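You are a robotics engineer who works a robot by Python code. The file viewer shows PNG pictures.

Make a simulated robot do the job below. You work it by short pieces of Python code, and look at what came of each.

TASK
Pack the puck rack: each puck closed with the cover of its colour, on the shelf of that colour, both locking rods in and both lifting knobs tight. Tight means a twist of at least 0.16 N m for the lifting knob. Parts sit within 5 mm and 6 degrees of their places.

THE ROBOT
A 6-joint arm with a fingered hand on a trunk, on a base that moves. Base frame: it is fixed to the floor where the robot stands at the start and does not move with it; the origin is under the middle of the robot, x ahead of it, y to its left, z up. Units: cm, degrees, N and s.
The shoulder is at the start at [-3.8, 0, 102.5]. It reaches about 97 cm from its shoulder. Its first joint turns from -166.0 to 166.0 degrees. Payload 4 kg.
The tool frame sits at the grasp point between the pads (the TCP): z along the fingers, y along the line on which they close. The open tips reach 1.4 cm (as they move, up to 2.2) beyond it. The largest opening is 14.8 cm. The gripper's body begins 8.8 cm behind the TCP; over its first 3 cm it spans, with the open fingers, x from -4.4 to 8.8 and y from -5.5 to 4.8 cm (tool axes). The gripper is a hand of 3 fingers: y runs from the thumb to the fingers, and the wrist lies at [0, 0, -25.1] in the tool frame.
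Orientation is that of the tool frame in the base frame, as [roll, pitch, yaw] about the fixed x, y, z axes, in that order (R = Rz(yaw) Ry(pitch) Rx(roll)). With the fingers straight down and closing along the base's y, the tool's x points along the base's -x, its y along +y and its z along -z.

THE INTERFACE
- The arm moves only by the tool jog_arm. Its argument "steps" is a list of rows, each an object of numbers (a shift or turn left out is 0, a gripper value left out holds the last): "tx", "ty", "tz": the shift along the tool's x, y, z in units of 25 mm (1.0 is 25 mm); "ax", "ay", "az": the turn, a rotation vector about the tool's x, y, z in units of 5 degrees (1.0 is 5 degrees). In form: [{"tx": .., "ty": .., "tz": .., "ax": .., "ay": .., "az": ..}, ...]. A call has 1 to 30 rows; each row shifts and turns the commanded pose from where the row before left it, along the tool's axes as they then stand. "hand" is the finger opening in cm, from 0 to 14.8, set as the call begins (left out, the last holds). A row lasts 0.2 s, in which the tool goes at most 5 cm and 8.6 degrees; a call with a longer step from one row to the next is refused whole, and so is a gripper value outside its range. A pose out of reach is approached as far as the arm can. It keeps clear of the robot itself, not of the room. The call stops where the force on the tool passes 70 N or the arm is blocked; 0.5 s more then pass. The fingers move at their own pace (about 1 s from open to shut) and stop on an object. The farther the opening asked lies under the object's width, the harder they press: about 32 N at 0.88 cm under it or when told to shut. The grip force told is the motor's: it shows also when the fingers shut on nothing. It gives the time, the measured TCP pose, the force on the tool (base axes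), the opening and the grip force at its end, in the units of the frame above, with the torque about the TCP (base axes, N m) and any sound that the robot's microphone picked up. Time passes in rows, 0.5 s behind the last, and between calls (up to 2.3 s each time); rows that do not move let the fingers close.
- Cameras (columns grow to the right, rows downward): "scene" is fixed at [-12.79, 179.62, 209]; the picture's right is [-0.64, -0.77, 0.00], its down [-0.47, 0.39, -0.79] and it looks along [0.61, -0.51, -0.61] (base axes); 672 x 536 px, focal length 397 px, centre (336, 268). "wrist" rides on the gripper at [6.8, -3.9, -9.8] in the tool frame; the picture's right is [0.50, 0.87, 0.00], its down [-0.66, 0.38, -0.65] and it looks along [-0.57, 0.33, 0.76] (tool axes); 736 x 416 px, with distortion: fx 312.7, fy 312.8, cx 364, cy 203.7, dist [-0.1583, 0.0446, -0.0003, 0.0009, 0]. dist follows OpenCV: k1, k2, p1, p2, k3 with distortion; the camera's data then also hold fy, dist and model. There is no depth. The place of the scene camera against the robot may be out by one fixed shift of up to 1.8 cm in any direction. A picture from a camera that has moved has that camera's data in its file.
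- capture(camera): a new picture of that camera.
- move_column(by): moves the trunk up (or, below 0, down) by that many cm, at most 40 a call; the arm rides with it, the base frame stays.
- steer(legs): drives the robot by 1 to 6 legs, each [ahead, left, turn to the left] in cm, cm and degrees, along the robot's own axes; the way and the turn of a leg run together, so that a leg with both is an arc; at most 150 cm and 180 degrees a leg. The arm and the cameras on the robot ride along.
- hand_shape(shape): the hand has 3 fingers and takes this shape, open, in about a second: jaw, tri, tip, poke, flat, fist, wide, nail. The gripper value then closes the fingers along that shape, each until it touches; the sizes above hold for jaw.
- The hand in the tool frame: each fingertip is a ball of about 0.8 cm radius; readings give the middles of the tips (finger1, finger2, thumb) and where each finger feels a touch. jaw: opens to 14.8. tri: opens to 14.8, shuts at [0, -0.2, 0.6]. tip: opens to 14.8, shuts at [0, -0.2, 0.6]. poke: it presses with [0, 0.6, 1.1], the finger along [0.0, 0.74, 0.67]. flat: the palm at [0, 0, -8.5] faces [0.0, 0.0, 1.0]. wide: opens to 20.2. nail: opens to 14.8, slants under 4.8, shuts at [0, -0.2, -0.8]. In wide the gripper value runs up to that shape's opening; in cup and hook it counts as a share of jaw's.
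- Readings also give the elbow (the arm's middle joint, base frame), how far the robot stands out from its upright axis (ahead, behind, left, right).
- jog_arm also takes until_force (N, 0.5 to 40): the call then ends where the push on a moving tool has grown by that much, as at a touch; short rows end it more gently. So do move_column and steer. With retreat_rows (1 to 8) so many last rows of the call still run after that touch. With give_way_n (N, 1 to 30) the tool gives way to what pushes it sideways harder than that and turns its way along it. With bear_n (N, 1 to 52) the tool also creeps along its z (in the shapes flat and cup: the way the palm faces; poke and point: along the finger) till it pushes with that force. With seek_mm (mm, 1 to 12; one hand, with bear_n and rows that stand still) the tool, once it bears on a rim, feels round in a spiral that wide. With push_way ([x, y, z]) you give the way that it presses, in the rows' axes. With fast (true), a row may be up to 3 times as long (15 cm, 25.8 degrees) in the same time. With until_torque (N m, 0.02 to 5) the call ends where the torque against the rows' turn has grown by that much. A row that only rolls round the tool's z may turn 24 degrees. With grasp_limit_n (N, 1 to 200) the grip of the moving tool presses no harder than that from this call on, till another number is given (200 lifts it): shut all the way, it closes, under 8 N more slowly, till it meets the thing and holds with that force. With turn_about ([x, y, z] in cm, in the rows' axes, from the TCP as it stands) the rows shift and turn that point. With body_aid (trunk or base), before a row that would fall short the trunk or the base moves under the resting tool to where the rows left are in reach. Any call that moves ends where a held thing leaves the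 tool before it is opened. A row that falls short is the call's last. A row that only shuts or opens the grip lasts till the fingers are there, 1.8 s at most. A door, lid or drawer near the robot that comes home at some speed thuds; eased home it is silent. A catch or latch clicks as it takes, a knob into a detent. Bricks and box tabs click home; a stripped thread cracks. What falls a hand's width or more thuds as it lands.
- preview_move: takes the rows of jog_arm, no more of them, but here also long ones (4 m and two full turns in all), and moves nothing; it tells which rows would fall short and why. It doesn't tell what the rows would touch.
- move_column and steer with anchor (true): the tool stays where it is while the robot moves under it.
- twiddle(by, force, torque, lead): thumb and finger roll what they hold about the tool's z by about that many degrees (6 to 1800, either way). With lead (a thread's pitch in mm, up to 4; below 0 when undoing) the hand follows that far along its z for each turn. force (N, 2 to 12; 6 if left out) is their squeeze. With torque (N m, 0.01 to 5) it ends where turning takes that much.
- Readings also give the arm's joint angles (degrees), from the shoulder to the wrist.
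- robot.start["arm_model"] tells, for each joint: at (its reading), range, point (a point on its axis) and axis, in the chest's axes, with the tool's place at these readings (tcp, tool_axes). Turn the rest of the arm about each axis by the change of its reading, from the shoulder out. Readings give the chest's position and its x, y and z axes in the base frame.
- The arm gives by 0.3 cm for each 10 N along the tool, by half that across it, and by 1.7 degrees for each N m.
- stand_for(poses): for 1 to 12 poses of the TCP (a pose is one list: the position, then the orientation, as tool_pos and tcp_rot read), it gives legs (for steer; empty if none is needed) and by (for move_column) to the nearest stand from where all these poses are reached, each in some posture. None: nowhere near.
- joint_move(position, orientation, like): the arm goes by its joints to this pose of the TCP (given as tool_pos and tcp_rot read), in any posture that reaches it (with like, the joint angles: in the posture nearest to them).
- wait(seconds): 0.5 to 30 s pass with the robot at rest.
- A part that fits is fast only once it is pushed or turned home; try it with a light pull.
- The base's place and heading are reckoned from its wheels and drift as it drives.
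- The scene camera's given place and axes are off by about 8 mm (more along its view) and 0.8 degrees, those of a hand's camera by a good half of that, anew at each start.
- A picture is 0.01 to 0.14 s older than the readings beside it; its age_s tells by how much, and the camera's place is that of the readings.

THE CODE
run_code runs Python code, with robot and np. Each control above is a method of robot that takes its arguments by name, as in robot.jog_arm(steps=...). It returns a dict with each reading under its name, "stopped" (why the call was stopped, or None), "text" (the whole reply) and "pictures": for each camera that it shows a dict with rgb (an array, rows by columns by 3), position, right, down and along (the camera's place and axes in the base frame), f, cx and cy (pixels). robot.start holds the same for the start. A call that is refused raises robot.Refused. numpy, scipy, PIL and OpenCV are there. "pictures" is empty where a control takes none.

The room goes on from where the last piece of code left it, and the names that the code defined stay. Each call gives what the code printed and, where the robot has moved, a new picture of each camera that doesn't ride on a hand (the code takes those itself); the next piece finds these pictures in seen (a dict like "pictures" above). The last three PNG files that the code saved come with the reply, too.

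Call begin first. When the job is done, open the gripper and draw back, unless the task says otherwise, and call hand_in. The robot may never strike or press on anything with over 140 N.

Request:
begin()

```text
The code runs in /workdir/runs/start0.
t: 0.0
tool_pos: [31.35, -14.46, 118.0]
tcp_rot: [-180.0, 0.0, 180.0]
wrist_force: [-0.2, 0.3, -0.1]
torque: [-0.01, 0.03, -0.01]
finger_gap: 14.78
grip_force: 0.1
shape: jaw
fingertips: [[7.1, 4.07, 0.62], [-7.09, 4.14, 0.59], [0.03, -8.16, 0.61]]
joint angles: [28.3, -10.4, 0.0, 91.7, 5.1, 89.1, -118.0]
elbow: [0.67, 1.39, 140.01]
trunk travel left (down, up): [-17.5, 14.2]
robot x, y, heading: [-0.41, 0.09, -0.1]
stands out: [39.6, 31.3, 34.3, 26.0]
chest position: [-6.76, 0.07, 103.01]
chest axes: [[0.9823, 0.0, -0.1875], [0.0, 1.0, 0.0], [0.1875, 0.0, 0.9823]]
at 0 s; pictures: scene
```

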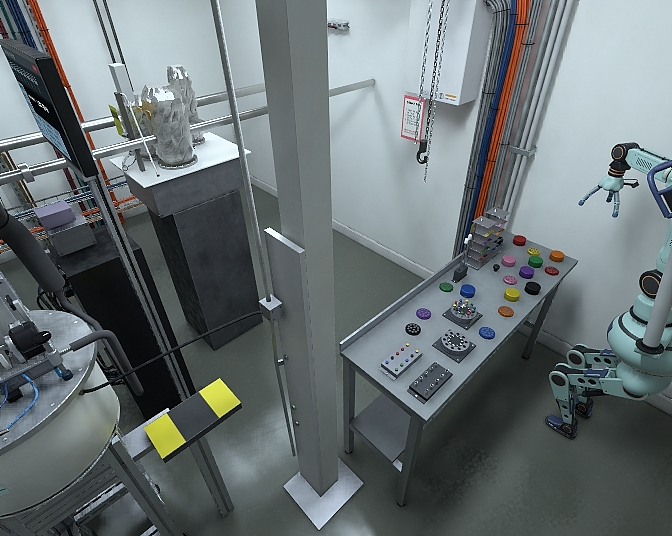

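```python
from PIL import Image
import json
print(robot.start.keys())
print(robot.start['arm_model'])
p=robot.start['pictures']['scene']
print({k:v for k,v in p.items() if k!='rgb'})
im=Image.fromarray(p['rgb'])
im.crop((330,190,600,440)).resize((1350,1250),Image.LANCZOS).save('a.png')
r=robot.capture(camera='wrist')
w=r['pictures']['wrist']
print({k:v for k,v in w.items() if k!='rgb'})
Image.fromarray(w['rgb']).resize((1472,832),Image.LANCZOS).save('w.png')
print(r['text'])
```

```text
dict_keys(['stopped', 'text', 't', 'tool_pos', 'tcp_rot', 'wrist_force', 'torque', 'finger_gap', 'grip_force', 'shape', 'fingertips', 'joint angles', 'elbow', 'trunk travel left (down, up)', 'robot x, y, heading', 'stands out', 'chest position', 'chest axes', 'pictures', 'arm_model'])
{'at': [28.3, -10.36, 0.0, 91.75, 5.1, 89.07, -117.96], 'range': [[-164.0, 164.0], [-84.0, 118.0], [0.0, 0.0], [2.0, 147.0], [-164.0, 164.0], [-115.0, 115.0], [-172.0, 172.0]], 'point': [[3.0, 0.0, -16.75], [3.0, 0.0, 0.0], [1.22, 0.96, 11.05], [0.36, 1.42, 37.51], [9.49, -3.5, 42.93], [29.95, -14.51, 46.45], [31.26, -14.51, 39.57]], 'axis': [[0.0, 0.0, -1.0], [0.4741, 0.8805, 0.0], [0.0, 0.0, 0.0], [0.4741, 0.8805, 0.0], [0.8705, -0.4688, 0.1498], [0.4605, 0.8833, 0.0879], [0.1875, 0.0, -0.9823]], 'slides': [False, False, False, False, False, False, False], 'tcp': [34.65, -14.51, 21.82], 'tool_axes': [[-0.9823, -0.0001, -0.1875], [-0.0001, 1.0, -0.0001], [0.1875, 0.0, -0.9823]]}
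{'position': array([-12.79, 179.62, 209.  ]), 'right': array([-0.6424, -0.7664,  0.    ]), 'down': array([-0.4699,  0.3939, -0.79  ]), 'along': array([ 0.6054, -0.5075, -0.6131]), 'f': 397.1, 'cx': 336.0, 'cy': 268.0, 'age_s': 0.107}
{'position': array([ 24.56, -18.59, 127.88]), 'right': array([-0.5003,  0.8659,  0.001 ]), 'down': array([0.6557, 0.378 , 0.6535]), 'along': array([ 0.5655,  0.3276, -0.7568]), 'f': 312.7, 'cx': 364.0, 'cy': 203.7, 'fy': 312.8, 'dist': array([-0.1583,  0.0446, -0.0003,  0.0009,  0.    ]), 'model': 'radial', 'age_s': 0.03}
taken
at 0 s; pictures: a.png, w.png
```

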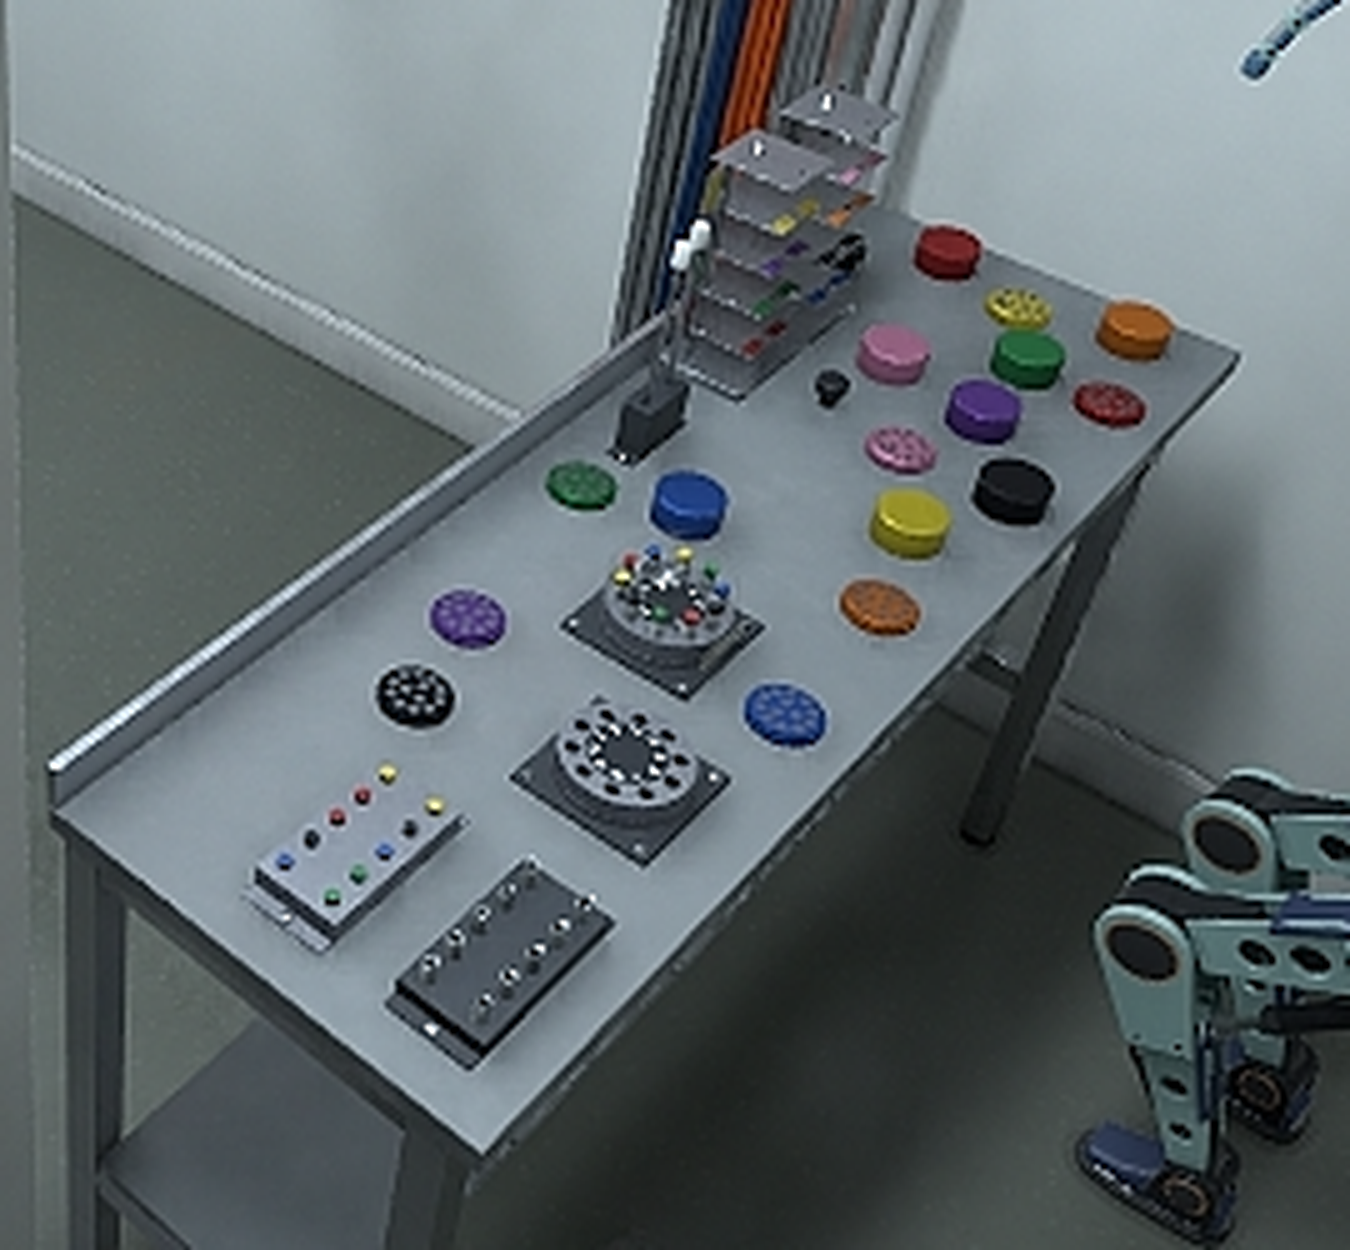

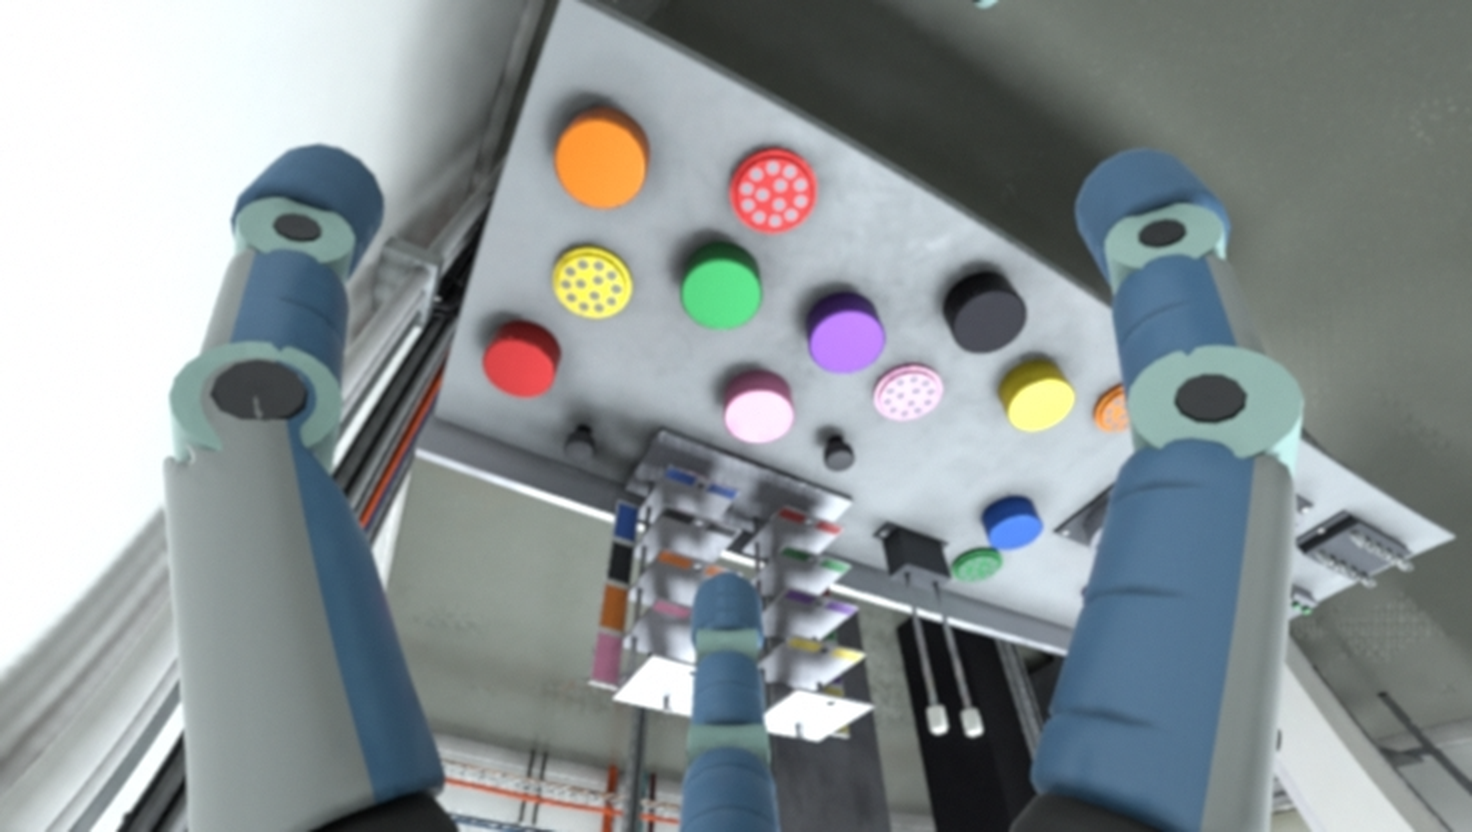

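```python
import cv2, pickle
from scipy.spatial.transform import Rotation as Rot
from scipy.optimize import least_squares
np.set_printoptions(precision=2,suppress=True,linewidth=150)
def Kd(p):
    K=np.array([[p['f'],0,p['cx']],[0,p.get('fy',p['f']),p['cy']],[0,0,1.]])
    return K,np.array(p.get('dist',np.zeros(5)),float)
def Rcam(p):
    M=np.array([p['right'],p['down'],p['along']]).T
    u,s,vt=np.linalg.svd(M); return u@vt
def ray(p,uv):
    K,d=Kd(p)
    uv=np.array(uv,float).reshape(-1,1,2)
    n=cv2.undistortPointsIter(uv,K,d,None,None,(cv2.TERM_CRITERIA_COUNT|cv2.TERM_CRITERIA_EPS,50,1e-9)).reshape(-1,2)
    v=np.c_[n,np.ones(len(n))]@Rcam(p).T
    return v/np.linalg.norm(v,axis=1)[:,None]
def proj(p,X):
    K,d=Kd(p)
    X=np.array(X,float).reshape(-1,3)
    c=(X-p['position'])@Rcam(p)
    x=c[:,0]/c[:,2];y=c[:,1]/c[:,2];r2=x*x+y*y
    k=1+d[0]*r2+d[1]*r2*r2
    xd=x*k+2*d[2]*x*y+d[3]*(r2+2*x*x); yd=y*k+d[2]*(r2+2*y*y)+2*d[3]*x*y
    return np.c_[K[0,0]*xd+K[0,2],K[1,1]*yd+K[1,2]]
def onz(p,uv,z):
    v=ray(p,uv);t=(z-p['position'][2])/v[:,2]
    return np.squeeze(p['position']+v*t[:,None])
def tri(obs):
    A=np.zeros((3,3));b=np.zeros(3)
    for p,uv in obs:
        v=ray(p,uv)[0];M=np.eye(3)-np.outer(v,v);A+=M;b+=M@p['position']
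    X=np.linalg.solve(A,b)
    return X,[float(np.round(np.linalg.norm(proj(p,X)[0]-uv),1)) for p,uv in obs]
S0=robot.start['pictures']['scene'];W0=w
def s(u,v): return (330+u/5-0.4,190+v/5-0.4)
pts={'orangeC':((1134,322),(600,163)),'redC':((947,243),(519,365)),'redP':((1110,400),(774,194)),'yelP':((1018,304),(592,286)),'pinkP':((900,446),(910,395)),'blueC':((688,495),(1015,527)),'grnP':((581,482),(977,566)),'rod1':((682,245),(973,732)),'rod2':((700,226),(938,730)),'knob':((832,380),(839,458)),'corner':((1240,355),(563,-5))}
for k,(a,b) in pts.items():
    print(k,*tri([(S0,s(*a)),(W0,(b[0]/2,b[1]/2))]))
for k,a in {'t1':(485,1152),'t2':(55,810),'blueP':(785,712),'orP':(880,604),'blkP':(415,692),'purP':(467,615),'top1':(757,150),'top2':(828,102)}.items():
    print(k,onz(S0,s(*a),76))
```

```text
orangeC [ 42.12 -18.89  86.  ] [1.6, 5.9]
redC [ 63.03 -18.37  84.98] [2.1, 6.6]
redP [38.34 -6.94 84.18] [0.9, 3.0]
yelP [ 52.69 -15.51  83.95] [1.6, 5.3]
pinkP [48.56 14.96 83.18] [0.9, 2.3]
blueC [57.06 38.65 84.16] [1.0, 2.0]
grnP [66.35 42.75 82.24] [0.5, 0.9]
rod1 [ 66.67  33.46 105.54] [1.3, 3.1]
rod2 [ 67.54  29.46 105.58] [1.2, 3.0]
knob [57.8  13.04 84.81] [1.3, 3.3]
corner [ 33.54 -25.42  83.9 ] [0.7, 2.9]
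t1 [ 27.74 102.4   76.  ]
t2 [ 72.37 105.66  76.  ]
blueP [38.59 47.66 76.  ]
orP [40.77 28.45 76.  ]
blkP [61.75 71.44 76.  ]
purP [65.26 60.02 76.  ]
top1 [ 97.38 -35.34  76.  ]
top2 [ 98.5  -53.45  76.  ]
at 0 s; pictures: none, as the robot has not moved
```

```python
last={}
def upd(r):
    global last
    last=r; return r
def RR(rpy): return Rot.from_euler('xyz',rpy,degrees=True).as_matrix()
def rpy(R): return Rot.from_matrix(R).as_euler('xyz',degrees=True)
def pose(r=None):
    r=r or last
    return np.array(r['tool_pos'],float),RR(r['tcp_rot'])
def brief(r=None):
    r=r or last
    print('t',r['t'],'pos',r['tool_pos'],'rot',r['tcp_rot'],'F',r['wrist_force'],'T',r['torque'],'gap',r['finger_gap'],'grip',r['grip_force'],'stop',r['stopped'])
last=robot.start
for sh in ['jaw','tri','tip','nail']:
    r=upd(robot.hand_shape(shape=sh))
    for h in [14.8,10,7,4,2,0]:
        r=upd(robot.jog_arm(steps=[{}],hand=h))
        print(sh,h,r['finger_gap'],r['fingertips'])
for sh in ['poke','flat','fist','wide']:
    r=upd(robot.hand_shape(shape=sh)); print(sh,r['finger_gap'],r['fingertips'])
print(r['text'])
```

```text
jaw 14.8 14.78 [[7.1, 4.07, 0.62], [-7.09, 4.14, 0.59], [0.03, -8.16, 0.61]]
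jaw 10 9.84 [[4.99, 2.92, 0.61], [-4.97, 2.88, 0.6], [-0.05, -5.78, 0.56]]
jaw 7 6.94 [[3.58, 2.06, 0.5], [-3.6, 2.14, 0.53], [-0.02, -4.19, 0.66]]
jaw 4 3.63 [[1.63, 0.99, 0.35], [-1.74, 0.94, 0.33], [-0.05, -2.17, 0.49]]
jaw 2 1.95 [[1.52, 0.95, 0.55], [-1.46, 0.88, 0.59], [0.03, -1.79, 0.58]]
jaw 0 0.0 [[0.51, 0.29, 0.47], [-0.48, 0.26, 0.48], [0.05, -0.56, 0.57]]
tri 14.8 14.79 [[7.13, 4.07, 0.64], [-7.09, 4.14, 0.57], [-0.01, -8.36, 0.58]]
tri 10 9.76 [[4.94, 2.93, 0.55], [-5.01, 2.86, 0.64], [0.04, -5.81, 0.6]]
tri 7 6.8 [[3.61, 2.04, 0.62], [-3.61, 2.12, 0.64], [-0.07, -4.26, 0.55]]
tri 4 3.52 [[1.64, 0.89, 0.35], [-1.59, 0.8, 0.32], [0.03, -2.2, 0.37]]
tri 2 1.97 [[1.14, 0.6, 0.36], [-1.1, 0.63, 0.42], [0.01, -1.42, 0.5]]
tri 0 0.02 [[0.51, 0.26, 0.6], [-0.47, 0.33, 0.49], [0.0, -0.64, 0.51]]
tip 14.8 14.8 [[7.15, 4.11, 0.62], [-7.15, 4.1, 0.64], [-0.04, -8.24, 0.68]]
tip 10 9.92 [[5.02, 2.94, 0.63], [-4.99, 2.9, 0.6], [-0.09, -5.72, 0.57]]
tip 7 6.77 [[3.68, 2.13, 0.59], [-3.72, 2.07, 0.66], [-0.05, -4.26, 0.74]]
tip 4 3.43 [[1.25, 0.77, 0.14], [-1.33, 0.83, 0.21], [-0.03, -2.01, 0.32]]
tip 2 2.08 [[1.33, 0.8, 0.53], [-1.24, 0.64, 0.5], [-0.1, -1.64, 0.49]]
tip 0 0.02 [[0.57, 0.3, 0.62], [-0.51, 0.33, 0.64], [-0.01, -0.64, 0.51]]
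nail 14.8 14.81 [[7.14, 4.12, 0.6], [-7.11, 4.17, 0.56], [0.05, -8.28, 0.59]]
nail 10 9.83 [[4.77, 2.84, 0.56], [-4.83, 2.82, 0.57], [-0.04, -5.81, 0.59]]
nail 7 7.05 [[3.61, 2.03, 0.43], [-3.65, 2.06, 0.5], [0.1, -4.35, 0.47]]
nail 4 3.75 [[1.83, 1.06, -1.1], [-1.95, 1.09, -1.11], [0.0, -2.71, -0.88]]
nail 2 1.86 [[1.16, 0.59, -1.07], [-1.05, 0.55, -1.07], [0.04, -1.6, -1.02]]
nail 0 0.01 [[0.56, 0.31, -0.87], [-0.54, 0.25, -0.89], [-0.03, -0.58, -0.91]]
poke 0.01 [[1.36, 0.84, -3.09], [-1.47, 0.74, -2.93], [0.01, 0.3, 0.47]]
flat 0.01 [[1.41, 1.29, 1.46], [-1.58, 0.76, 1.42], [0.02, 3.02, -0.92]]
fist 0.01 [[-1.65, -0.97, -1.9], [1.48, -2.09, -3.94], [0.02, 3.56, -3.87]]
wide 16.66 [[7.73, 4.42, 0.31], [-7.82, 4.26, 0.19], [0.02, -9.52, -0.27]]
t: 36.6
tool_pos: [31.35, -14.46, 118.0]
tcp_rot: [-180.0, 0.0, 180.0]
wrist_force: [0.6, -1.0, 0.3]
torque: [-0.04, 0.01, 0.04]
finger_gap: 16.66
grip_force: 0.0
shape: wide
fingertips: [[7.73, 4.42, 0.31], [-7.82, 4.26, 0.19], [0.02, -9.52, -0.27]]
joint angles: [28.3, -10.4, 0.0, 91.8, 5.1, 89.1, -118.0]
elbow: [0.67, 1.39, 140.01]
trunk travel left (down, up): [-17.5, 14.2]
robot x, y, heading: [-0.41, 0.09, -0.1]
stands out: [40.5, 31.3, 34.3, 26.0]
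chest position: [-6.76, 0.07, 103.01]
chest axes: [[0.9823, 0.0, -0.1875], [0.0, 1.0, 0.0], [0.1875, 0.0, 0.9823]]
at 37 s; pictures: scene
```

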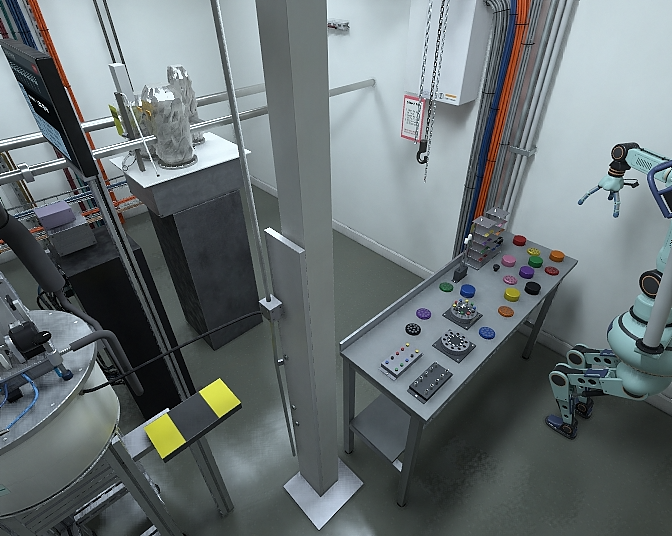

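```python
print('wall',onz(S0,(545,348),0),onz(S0,(660,411),0),onz(S0,(440,283),0),onz(S0,(335,228),0))
def rows_to(p0,R0,p1,R1,step=4.0,ang=7.5,n=None):
    dR=Rot.from_matrix(R0.T@R1).as_rotvec()
    if n is None:
        n=int(max(1,np.ceil(np.linalg.norm(p1-p0)/step),np.ceil(np.degrees(np.linalg.norm(dR))/ang)))
    rows=[];R=R0.copy();d=(p1-p0)/n;a=np.degrees(dR)/n/5
    for i in range(n):
        t=R.T@d/2.5
        rows.append(dict(tx=float(t[0]),ty=float(t[1]),tz=float(t[2]),ax=float(a[0]),ay=float(a[1]),az=float(a[2])))
        R=R@Rot.from_rotvec(dR/n).as_matrix()
    return rows
def go(p1,R1=None,step=4.0,ang=7.5,fix=True,quiet=False,**kw):
    p0,R0=pose(); p1=np.array(p1,float)
    if R1 is None: R1=R0
    rows=rows_to(p0,R0,p1,R1,step,ang)
    while rows:
        r=upd(robot.jog_arm(steps=rows[:30],**kw)); rows=rows[30:]
        if r['stopped']: print('STOP',r['stopped']); brief(); return r
    p,R=pose()
    e=np.linalg.norm(p-p1);ea=np.degrees(np.linalg.norm(Rot.from_matrix(R.T@R1).as_rotvec()))
    if fix and (e>0.08 or ea>0.4) and e<2 and ea<5:
        kw2={k:v for k,v in kw.items() if k!='hand'}
        r=upd(robot.jog_arm(steps=rows_to(p,R,p1,R1,step,ang),**kw2))
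        p,R=pose();e=np.linalg.norm(p-p1);ea=np.degrees(np.linalg.norm(Rot.from_matrix(R.T@R1).as_rotvec()))
    if e>0.3 or ea>1: print('ERR',round(e,2),round(ea,1))
    if not quiet: brief()
    return r
def Rz(a): return Rot.from_euler('z',a,degrees=True).as_matrix()
def Ry(a): return Rot.from_euler('y',a,degrees=True).as_matrix()
def Rx(a): return Rot.from_euler('x',a,degrees=True).as_matrix()
D0=RR([180,0,180])
def down(yaw): return Rz(yaw)@D0
shots={}
def snap(name,save=None,scale=2,rot=False):
    r=robot.capture(camera='wrist');p=r['pictures']['wrist'];p=dict(p);p['tcp']=pose();p['base']=last['robot x, y, heading'];shots[name]=p
    if save: show(p,save,scale=scale,rot=rot)
    return p
def show(p,fn,box=None,scale=2,rot=False,pts=None,grid=False):
    im=Image.fromarray(p['rgb'])
    if box is None: box=(0,0,im.width,im.height)
    im=im.crop(box); im=im.resize((im.width*scale,im.height*scale),Image.BICUBIC)
    a=np.array(im)
    if pts is not None:
        for u,v in np.array(pts).reshape(-1,2):
            if np.isfinite(u) and abs(u)<5000 and abs(v)<5000:
                cv2.circle(a,(int(round((u-box[0]+.5)*scale-.5)),int(round((v-box[1]+.5)*scale-.5))),2,(255,0,255),-1)
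    if grid:
        g=grid if grid>1 else 20
        for u in range((box[0]//g+1)*g,box[2],g):
            x=int((u-box[0]+.5)*scale);cv2.line(a,(x,0),(x,8),(255,0,0),1);cv2.putText(a,str(u),(x-12,20),0,0.4,(255,0,0),1)
        for v in range((box[1]//g+1)*g,box[3],g):
            y=int((v-box[1]+.5)*scale);cv2.line(a,(0,y),(8,y),(255,0,0),1);cv2.putText(a,str(v),(10,y+4),0,0.4,(255,0,0),1)
    if rot: a=a[::-1,::-1]
    Image.fromarray(a).save(fn)
upd(robot.hand_shape(shape='jaw'))
go([40,0,116],Ry(-10)@down(-30))
snap('a1','a1.png')
print(last['joint angles'])
go([44,16,116],Ry(-10)@down(-55))
snap('a2','a2.png')
print(last['joint angles'])
```

```text
wall [ 33.93 -45.41   0.  ] [-33.27 -51.11  -0.  ] [123.55 -45.75   0.  ] [243.54 -33.96   0.  ]
t 40.0 pos [40.05, -0.16, 116.09] rot [174.8, 8.6, 149.5] F [-0.6, -0.7, 0.1] T [-0.02, -0.01, 0.0] gap 14.72 grip 0.0 stop None
[0.4, -9.3, 0.0, 93.3, 0.3, 75.3, -60.3]
t 42.1 pos [44.01, 15.88, 116.05] rot [171.8, 6.1, 124.5] F [-0.2, 0.5, -0.8] T [0.0, 0.01, -0.02] gap 14.72 grip 0.1 stop None
[-24.2, 2.3, 0.0, 80.0, -8.8, 78.8, -10.5]
at 42 s; pictures: scene, a1.png, a2.png
```

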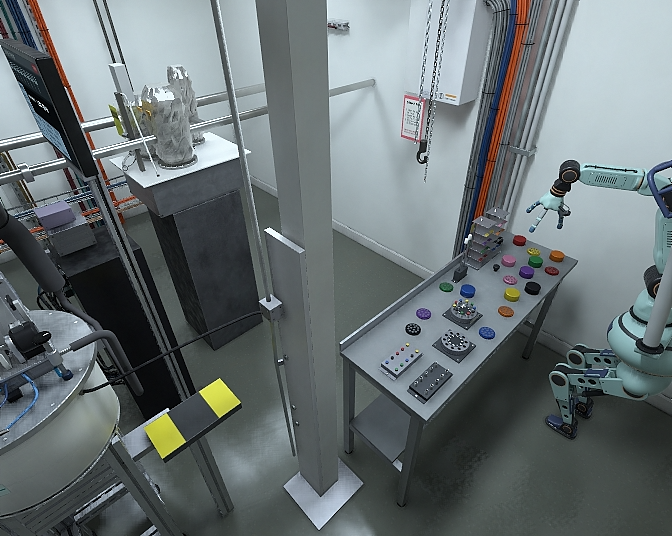

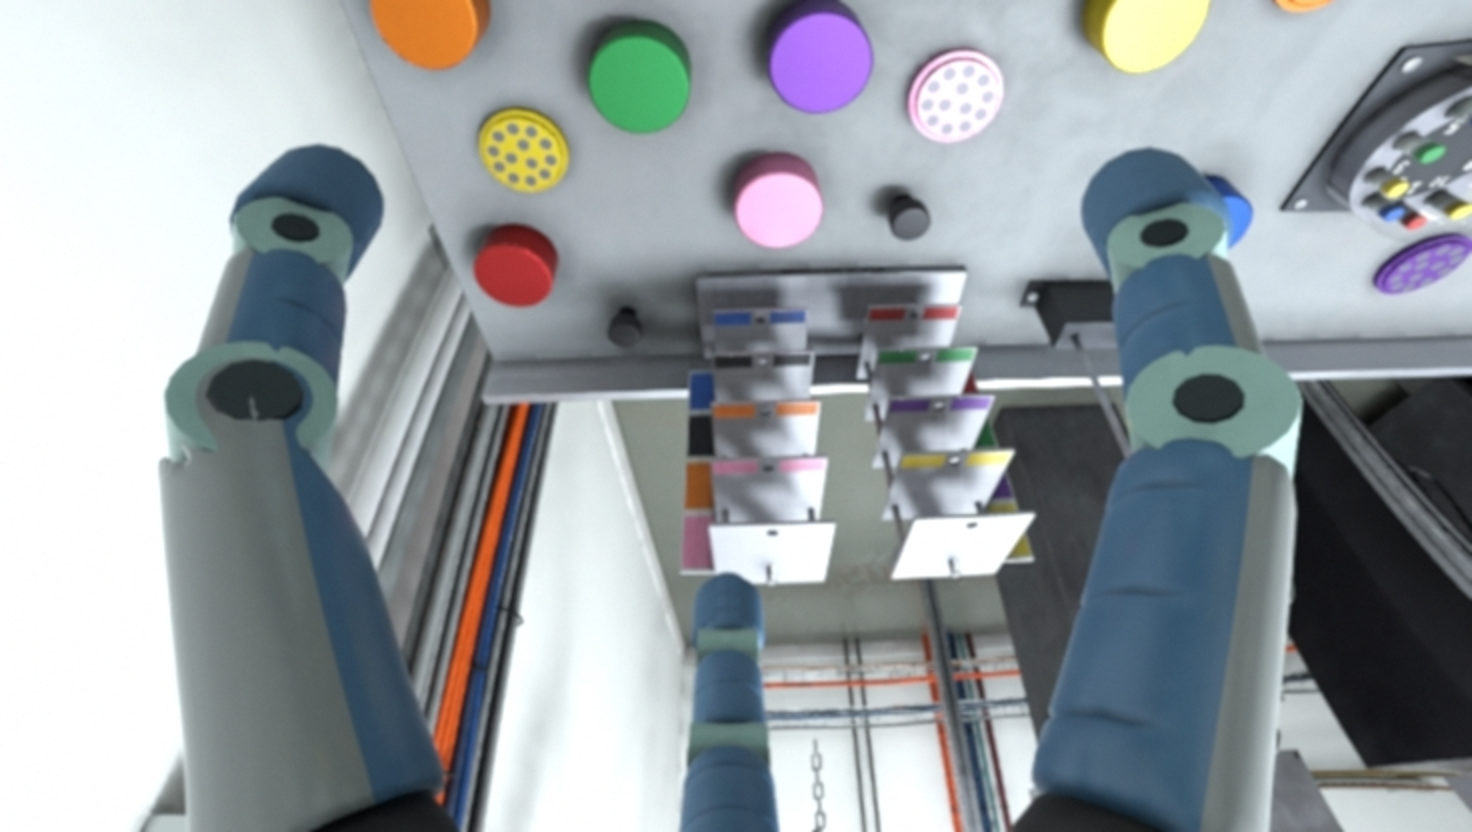

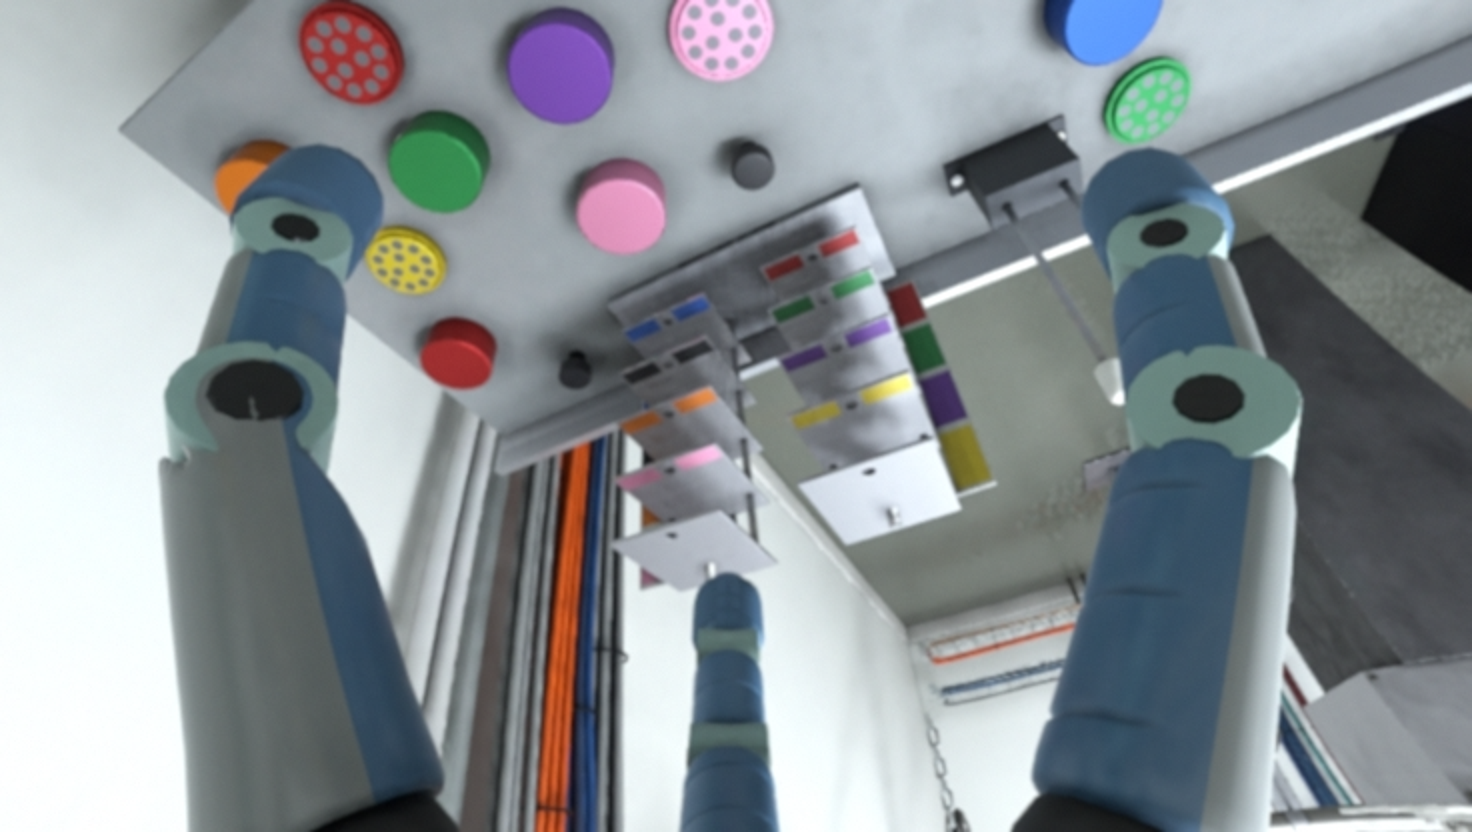

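```python
A1,A2=shots['a1'],shots['a2']
def h(u,v): return (u/2-.25,v/2-.25)
for k,(a,b) in {'baseFR':((697,274),(608,299)),'baseFL':((966,268),(859,184)),'topR_hole':((772,533),(672,535)),'topL_hole':((971,525),(869,471)),'topR_FR':((709,524),(611,546)),'topR_FL':((836,522),(720,511)),'topL_FR':((913,518),(798,485)),'topL_FL':((1035,513),(932,439)),'topL_BR':((891,578),(847,544)),'topL_BL':((995,574),(961,507)),'hRed':((913,314),(812,256)),'hGrn':((927,356),(824,298)),'hPur':((939,405),(837,346)),'hYel':((954,460),(852,404)),'hBlue':((760,319),(667,321)),'hPink':((768,467),(669,469)),'knob1':((910,220),(753,167)),'knob2':((624,330),(575,374)),'pinkC':((778,209),(620,213)),'pinkP':((957,100),(721,33)),'yelP':((523,154),(405,264)),'studL':((954,572),(896,521))}.items():
    print(k,*tri([(A1,h(*a)),(A2,h(*b))]))
```

```text
baseFR [65.17 -2.87 80.87] [0.1, 0.1]
baseFL [64.15 20.77 81.1 ] [0.1, 0.1]
topR_hole [ 66.47   2.56 105.33] [0.1, 0.1]
topL_hole [ 65.96  15.53 105.29] [0.1, 0.1]
topR_FR [ 65.62  -1.47 105.26] [0.9, 0.8]
topR_FL [ 65.2    6.51 105.36] [0.4, 0.5]
topL_FR [ 65.22  11.48 105.17] [0.5, 0.5]
topL_FL [ 64.62  19.41 105.33] [0.2, 0.3]
topL_BR [ 74.03  11.91 105.28] [0.0, 0.0]
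topL_BL [ 73.47  19.83 105.37] [0.7, 0.8]
hRed [65.87 15.48 85.28] [0.0, 0.0]
hGrn [65.74 15.55 90.41] [0.3, 0.4]
hPur [65.98 15.53 95.18] [0.0, 0.0]
hYel [ 66.    15.53 100.2 ] [0.3, 0.4]
hBlue [66.29  2.5  85.52] [0.1, 0.1]
hPink [ 66.32   2.51 100.35] [0.0, 0.0]
knob1 [58.1  14.05 82.95] [0.1, 0.1]
knob2 [70.11 -9.72 82.79] [0.3, 0.3]
pinkC [56.93  3.63 83.28] [0.7, 0.7]
pinkP [48.92 15.86 81.64] [0.4, 0.4]
yelP [ 53.04 -15.41  81.48] [0.0, 0.0]
studL [ 71.23  15.77 106.13] [0.4, 0.5]
at 42 s; pictures: none, as the robot has not moved
```

```python
go([48,9,103],Ry(-25)@down(-30))
snap('a3','a3.png',rot=True)
print(last['joint angles'])
go([50,9,95],Ry(-38)@down(-30))
snap('a4','a4.png',rot=True)
print(last['joint angles'])
```

```text
t 43.8 pos [47.77, 8.99, 103.01] rot [166.8, 21.7, 147.2] F [0.5, -0.5, 0.3] T [-0.04, 0.0, -0.02] gap 14.72 grip 0.1 stop None
[-14.1, -1.1, 0.0, 109.2, -13.8, 37.6, -37.3]
t 45.4 pos [50.02, 9.07, 95.02] rot [158.5, 32.4, 144.0] F [0.1, 0.0, 0.3] T [0.0, 0.0, -0.02] gap 14.72 grip 0.1 stop None
[-14.3, 4.4, 0.0, 122.8, -66.6, 11.6, 15.3]
at 45 s; pictures: scene, a3.png, a4.png
```

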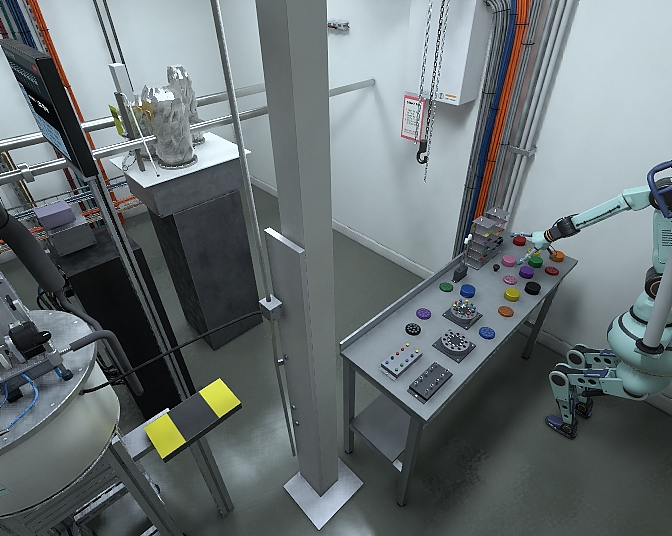

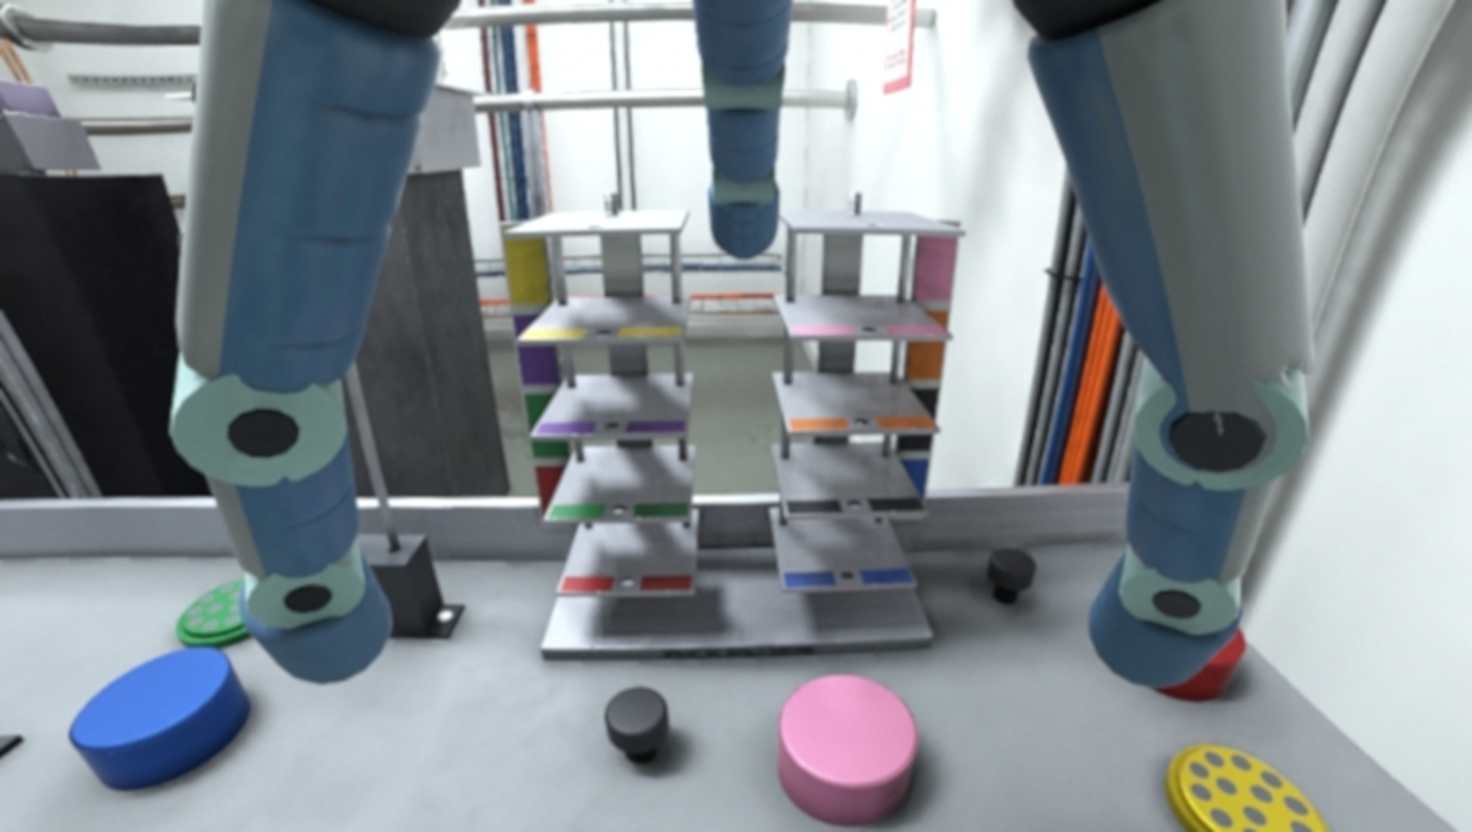

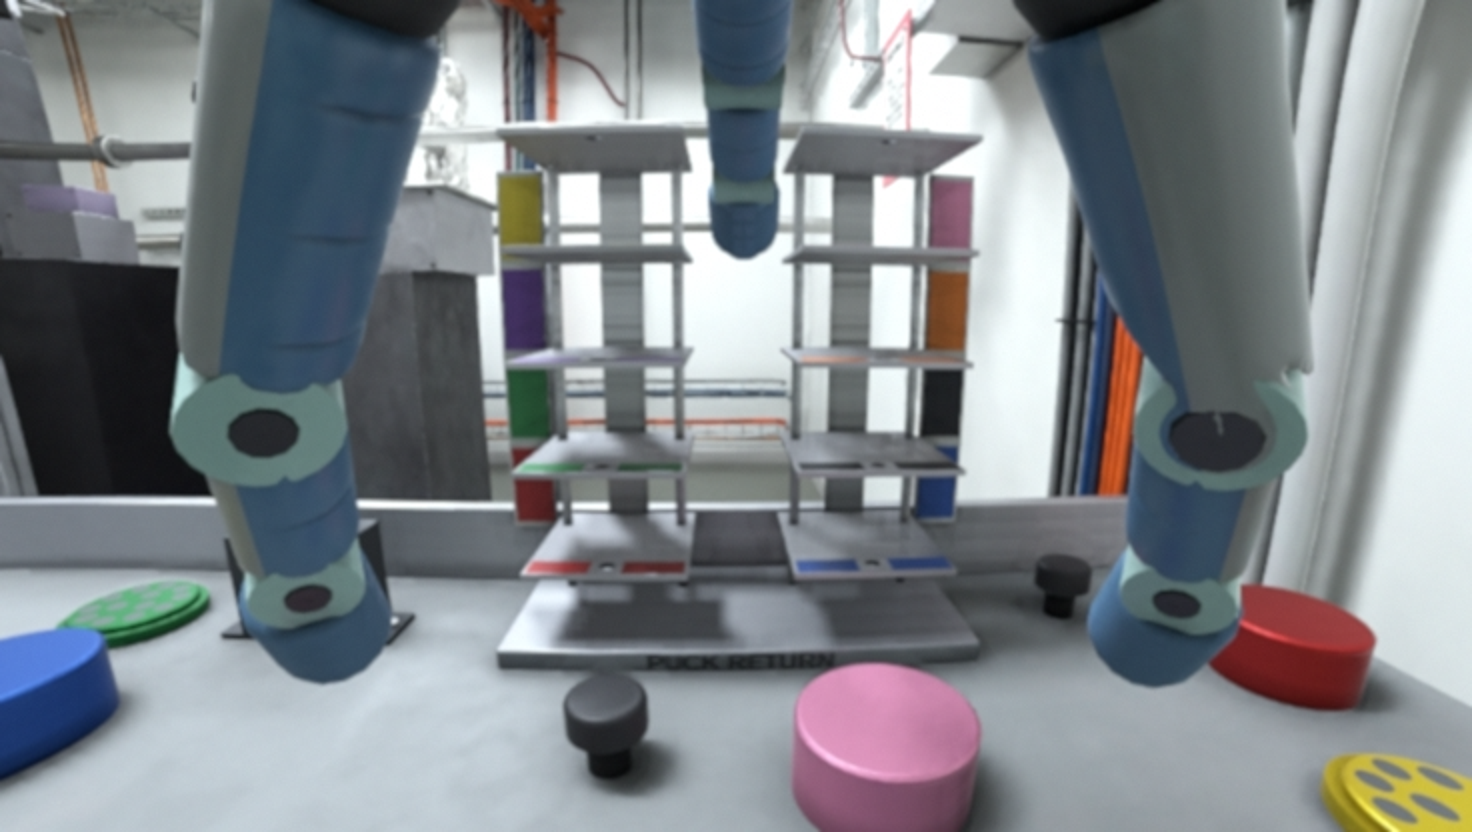

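```python
go([45,9,104],Ry(-15)@down(-30),quiet=True)
views=[([45,12,95],down(-30)),([47,14,92],down(-120)),([47,14,94],down(-210)),([47,14,93],down(-150)),([48,14,93],down(-75)),([48,14,93],down(20))]
for i,(p,R) in enumerate(views):
    go(p,R); print(last['joint angles'])
    snap('c%d'%i)
def sheet(names,fn,cols=2,scale=1):
    ims=[shots[n]['rgb'] for n in names]
    while len(ims)%cols: ims.append(ims[0]*0)
    a=np.vstack([np.hstack(ims[i:i+cols]) for i in range(0,len(ims),cols)])
    im=Image.fromarray(a); im.resize((int(im.width*scale),int(im.height*scale)),Image.BICUBIC).save(fn)
sheet(['c%d'%i for i in range(6)],'c.png')
```

```text
t 49.1 pos [45.21, 11.9, 94.94] rot [179.7, -0.3, 149.7] F [0.1, 0.1, -1.0] T [0.03, 0.02, -0.01] gap 14.72 grip 0.2 stop None
[-14.6, 14.0, 0.0, 97.3, -2.7, 58.3, -43.8]
t 52.5 pos [47.06, 13.95, 92.11] rot [-180.0, 0.1, 60.2] F [0.6, -0.1, 0.8] T [-0.01, 0.0, 0.01] gap 14.72 grip 0.1 stop None
[-16.5, 19.5, 0.0, 93.9, -3.7, 56.4, 48.1]
t 56.2 pos [46.98, 14.1, 94.01] rot [-179.9, -0.3, -30.4] F [-0.2, 0.4, -0.3] T [0.02, -0.01, -0.03] gap 14.72 grip 0.1 stop None
[-16.9, 18.0, 0.0, 92.8, -3.9, 58.7, 139.0]
t 58.9 pos [46.97, 14.13, 93.06] rot [-179.8, 0.0, 30.2] F [-0.5, 0.1, 0.4] T [-0.01, 0.0, 0.03] gap 14.72 grip 0.0 stop None
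[-16.7, 18.5, 0.0, 93.3, -3.5, 57.9, 78.1]
t 62.0 pos [47.99, 14.15, 93.04] rot [180.0, 0.2, 105.4] F [0.0, -0.8, -1.0] T [-0.01, 0.03, 0.0] gap 14.72 grip 0.0 stop None
[-16.5, 20.1, 0.0, 91.0, -3.8, 58.6, 2.9]
t 65.3 pos [47.92, 13.83, 92.93] rot [179.9, -0.2, -160.1] F [0.1, 0.4, -0.2] T [-0.02, -0.01, 0.03] gap 14.72 grip 0.0 stop None
[-16.2, 20.0, 0.0, 91.0, -3.4, 58.9, -92.2]
at 65 s; pictures: scene, c.png
```

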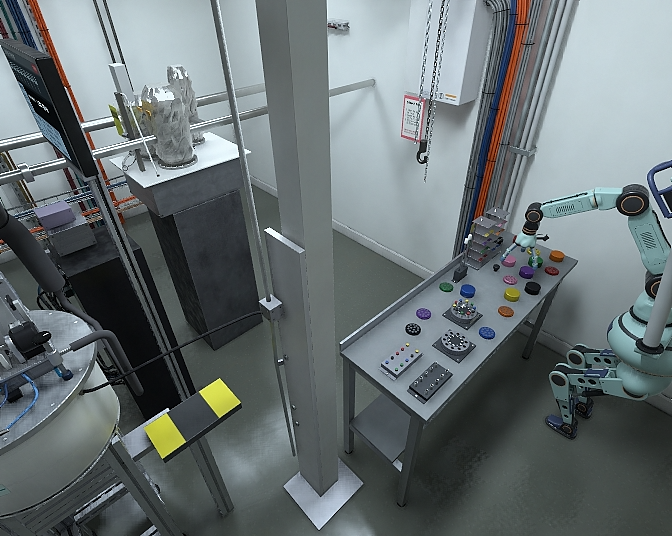

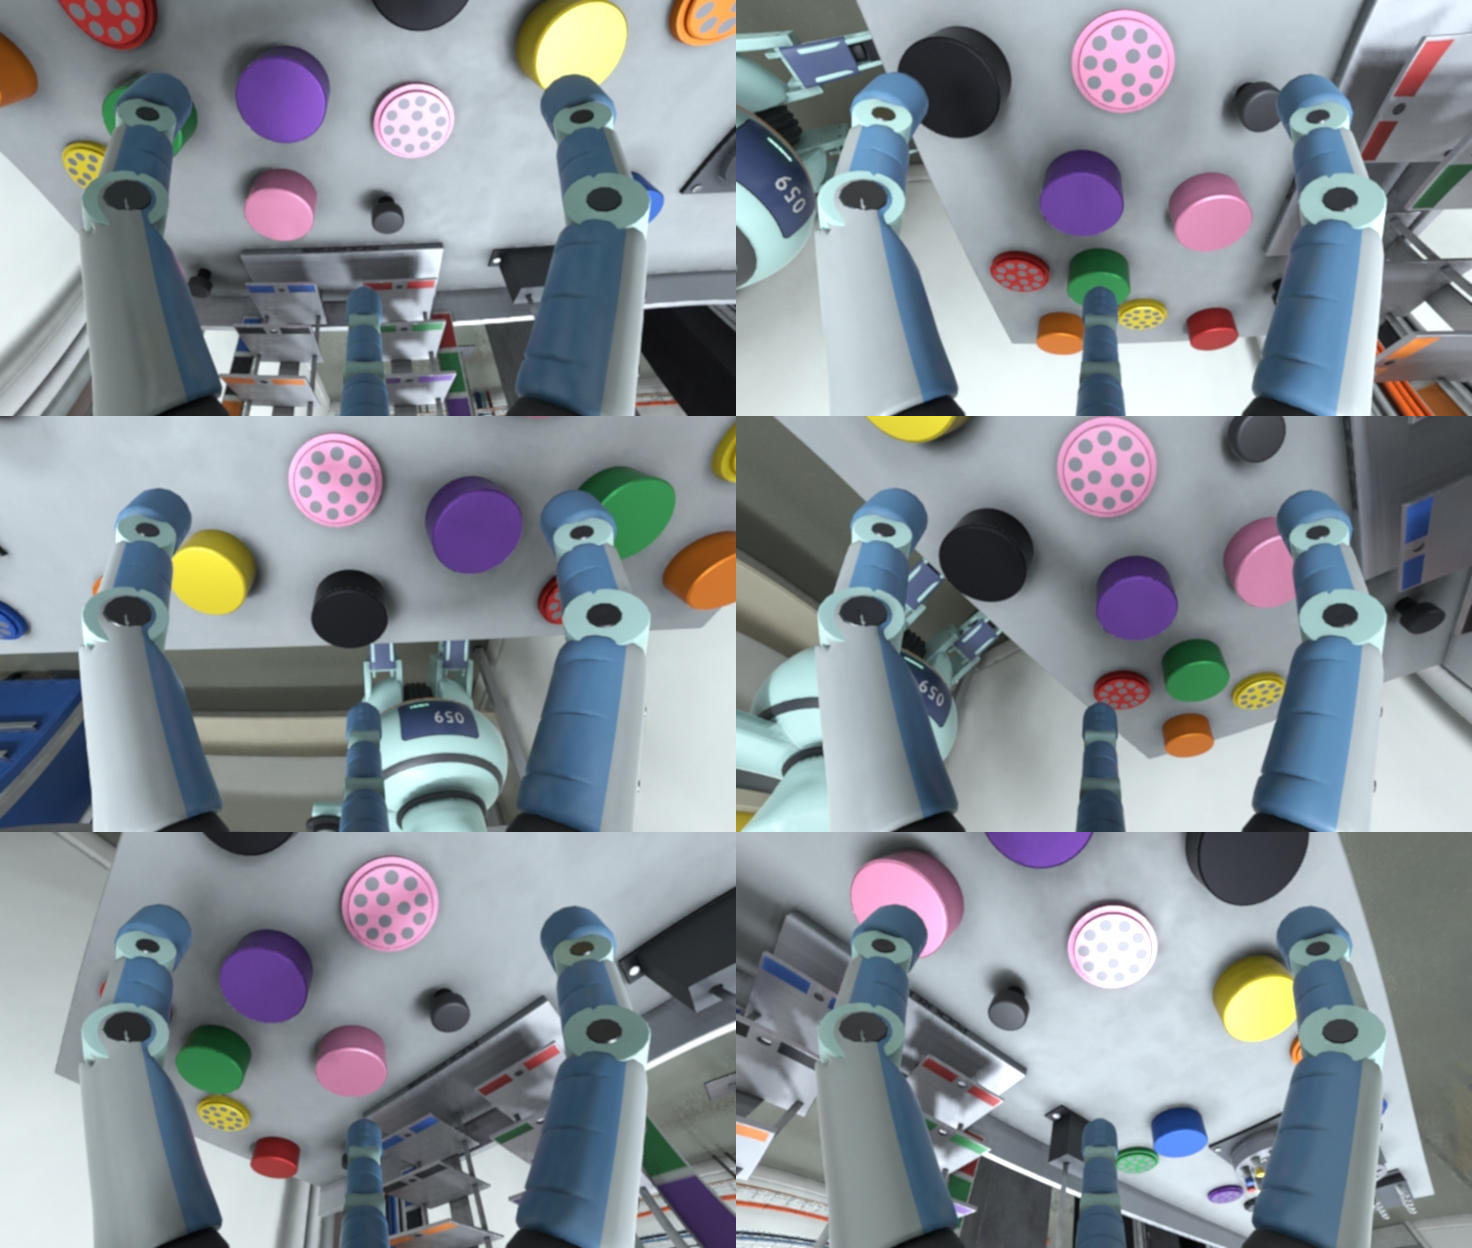

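```python
views=[([46,6,100],down(20)),([46,-4,98],down(-40)),([46,-8,96],down(-120)),([46,-8,98],down(-190)),([46,0,100],down(-220)),([46,0,102],down(-100))]
for i,(p,R) in enumerate(views):
    go(p,R,quiet=True)
    snap('c%d'%(i+6))
sheet(['c%d'%i for i in range(6,12)],'c.png')
def rect(p,c,z,half=4.5,res=30):
    n=int(2*half*res);g=(np.arange(n)+.5)/res-half
    X,Y=np.meshgrid(g,g)
    P=np.c_[X.ravel()+c[0],Y.ravel()+c[1],np.full(X.size,z)]
    uv=proj(p,P).astype(np.float32).reshape(n,n,2)
    front=((P-p['position'])@Rcam(p)); ok=(front[:,2]>0)&(np.hypot(front[:,0],front[:,1])<1.9*front[:,2])
    uv[~ok.reshape(n,n)]=-10
    return cv2.remap(p['rgb'],uv[...,0],uv[...,1],cv2.INTER_CUBIC),g
PK={'pink':(48.9,15.9),'yellow':(53,-15.4),'red':(38.5,-6.5)}
tiles=[np.hstack([rect(shots['c%d'%i],c,81.4,res=14)[0] for i in range(12)]) for c in PK.values()]
Image.fromarray(np.vstack(tiles)).save('t.png')
```

```text
at 82 s; pictures: scene, c.png, t.png
```

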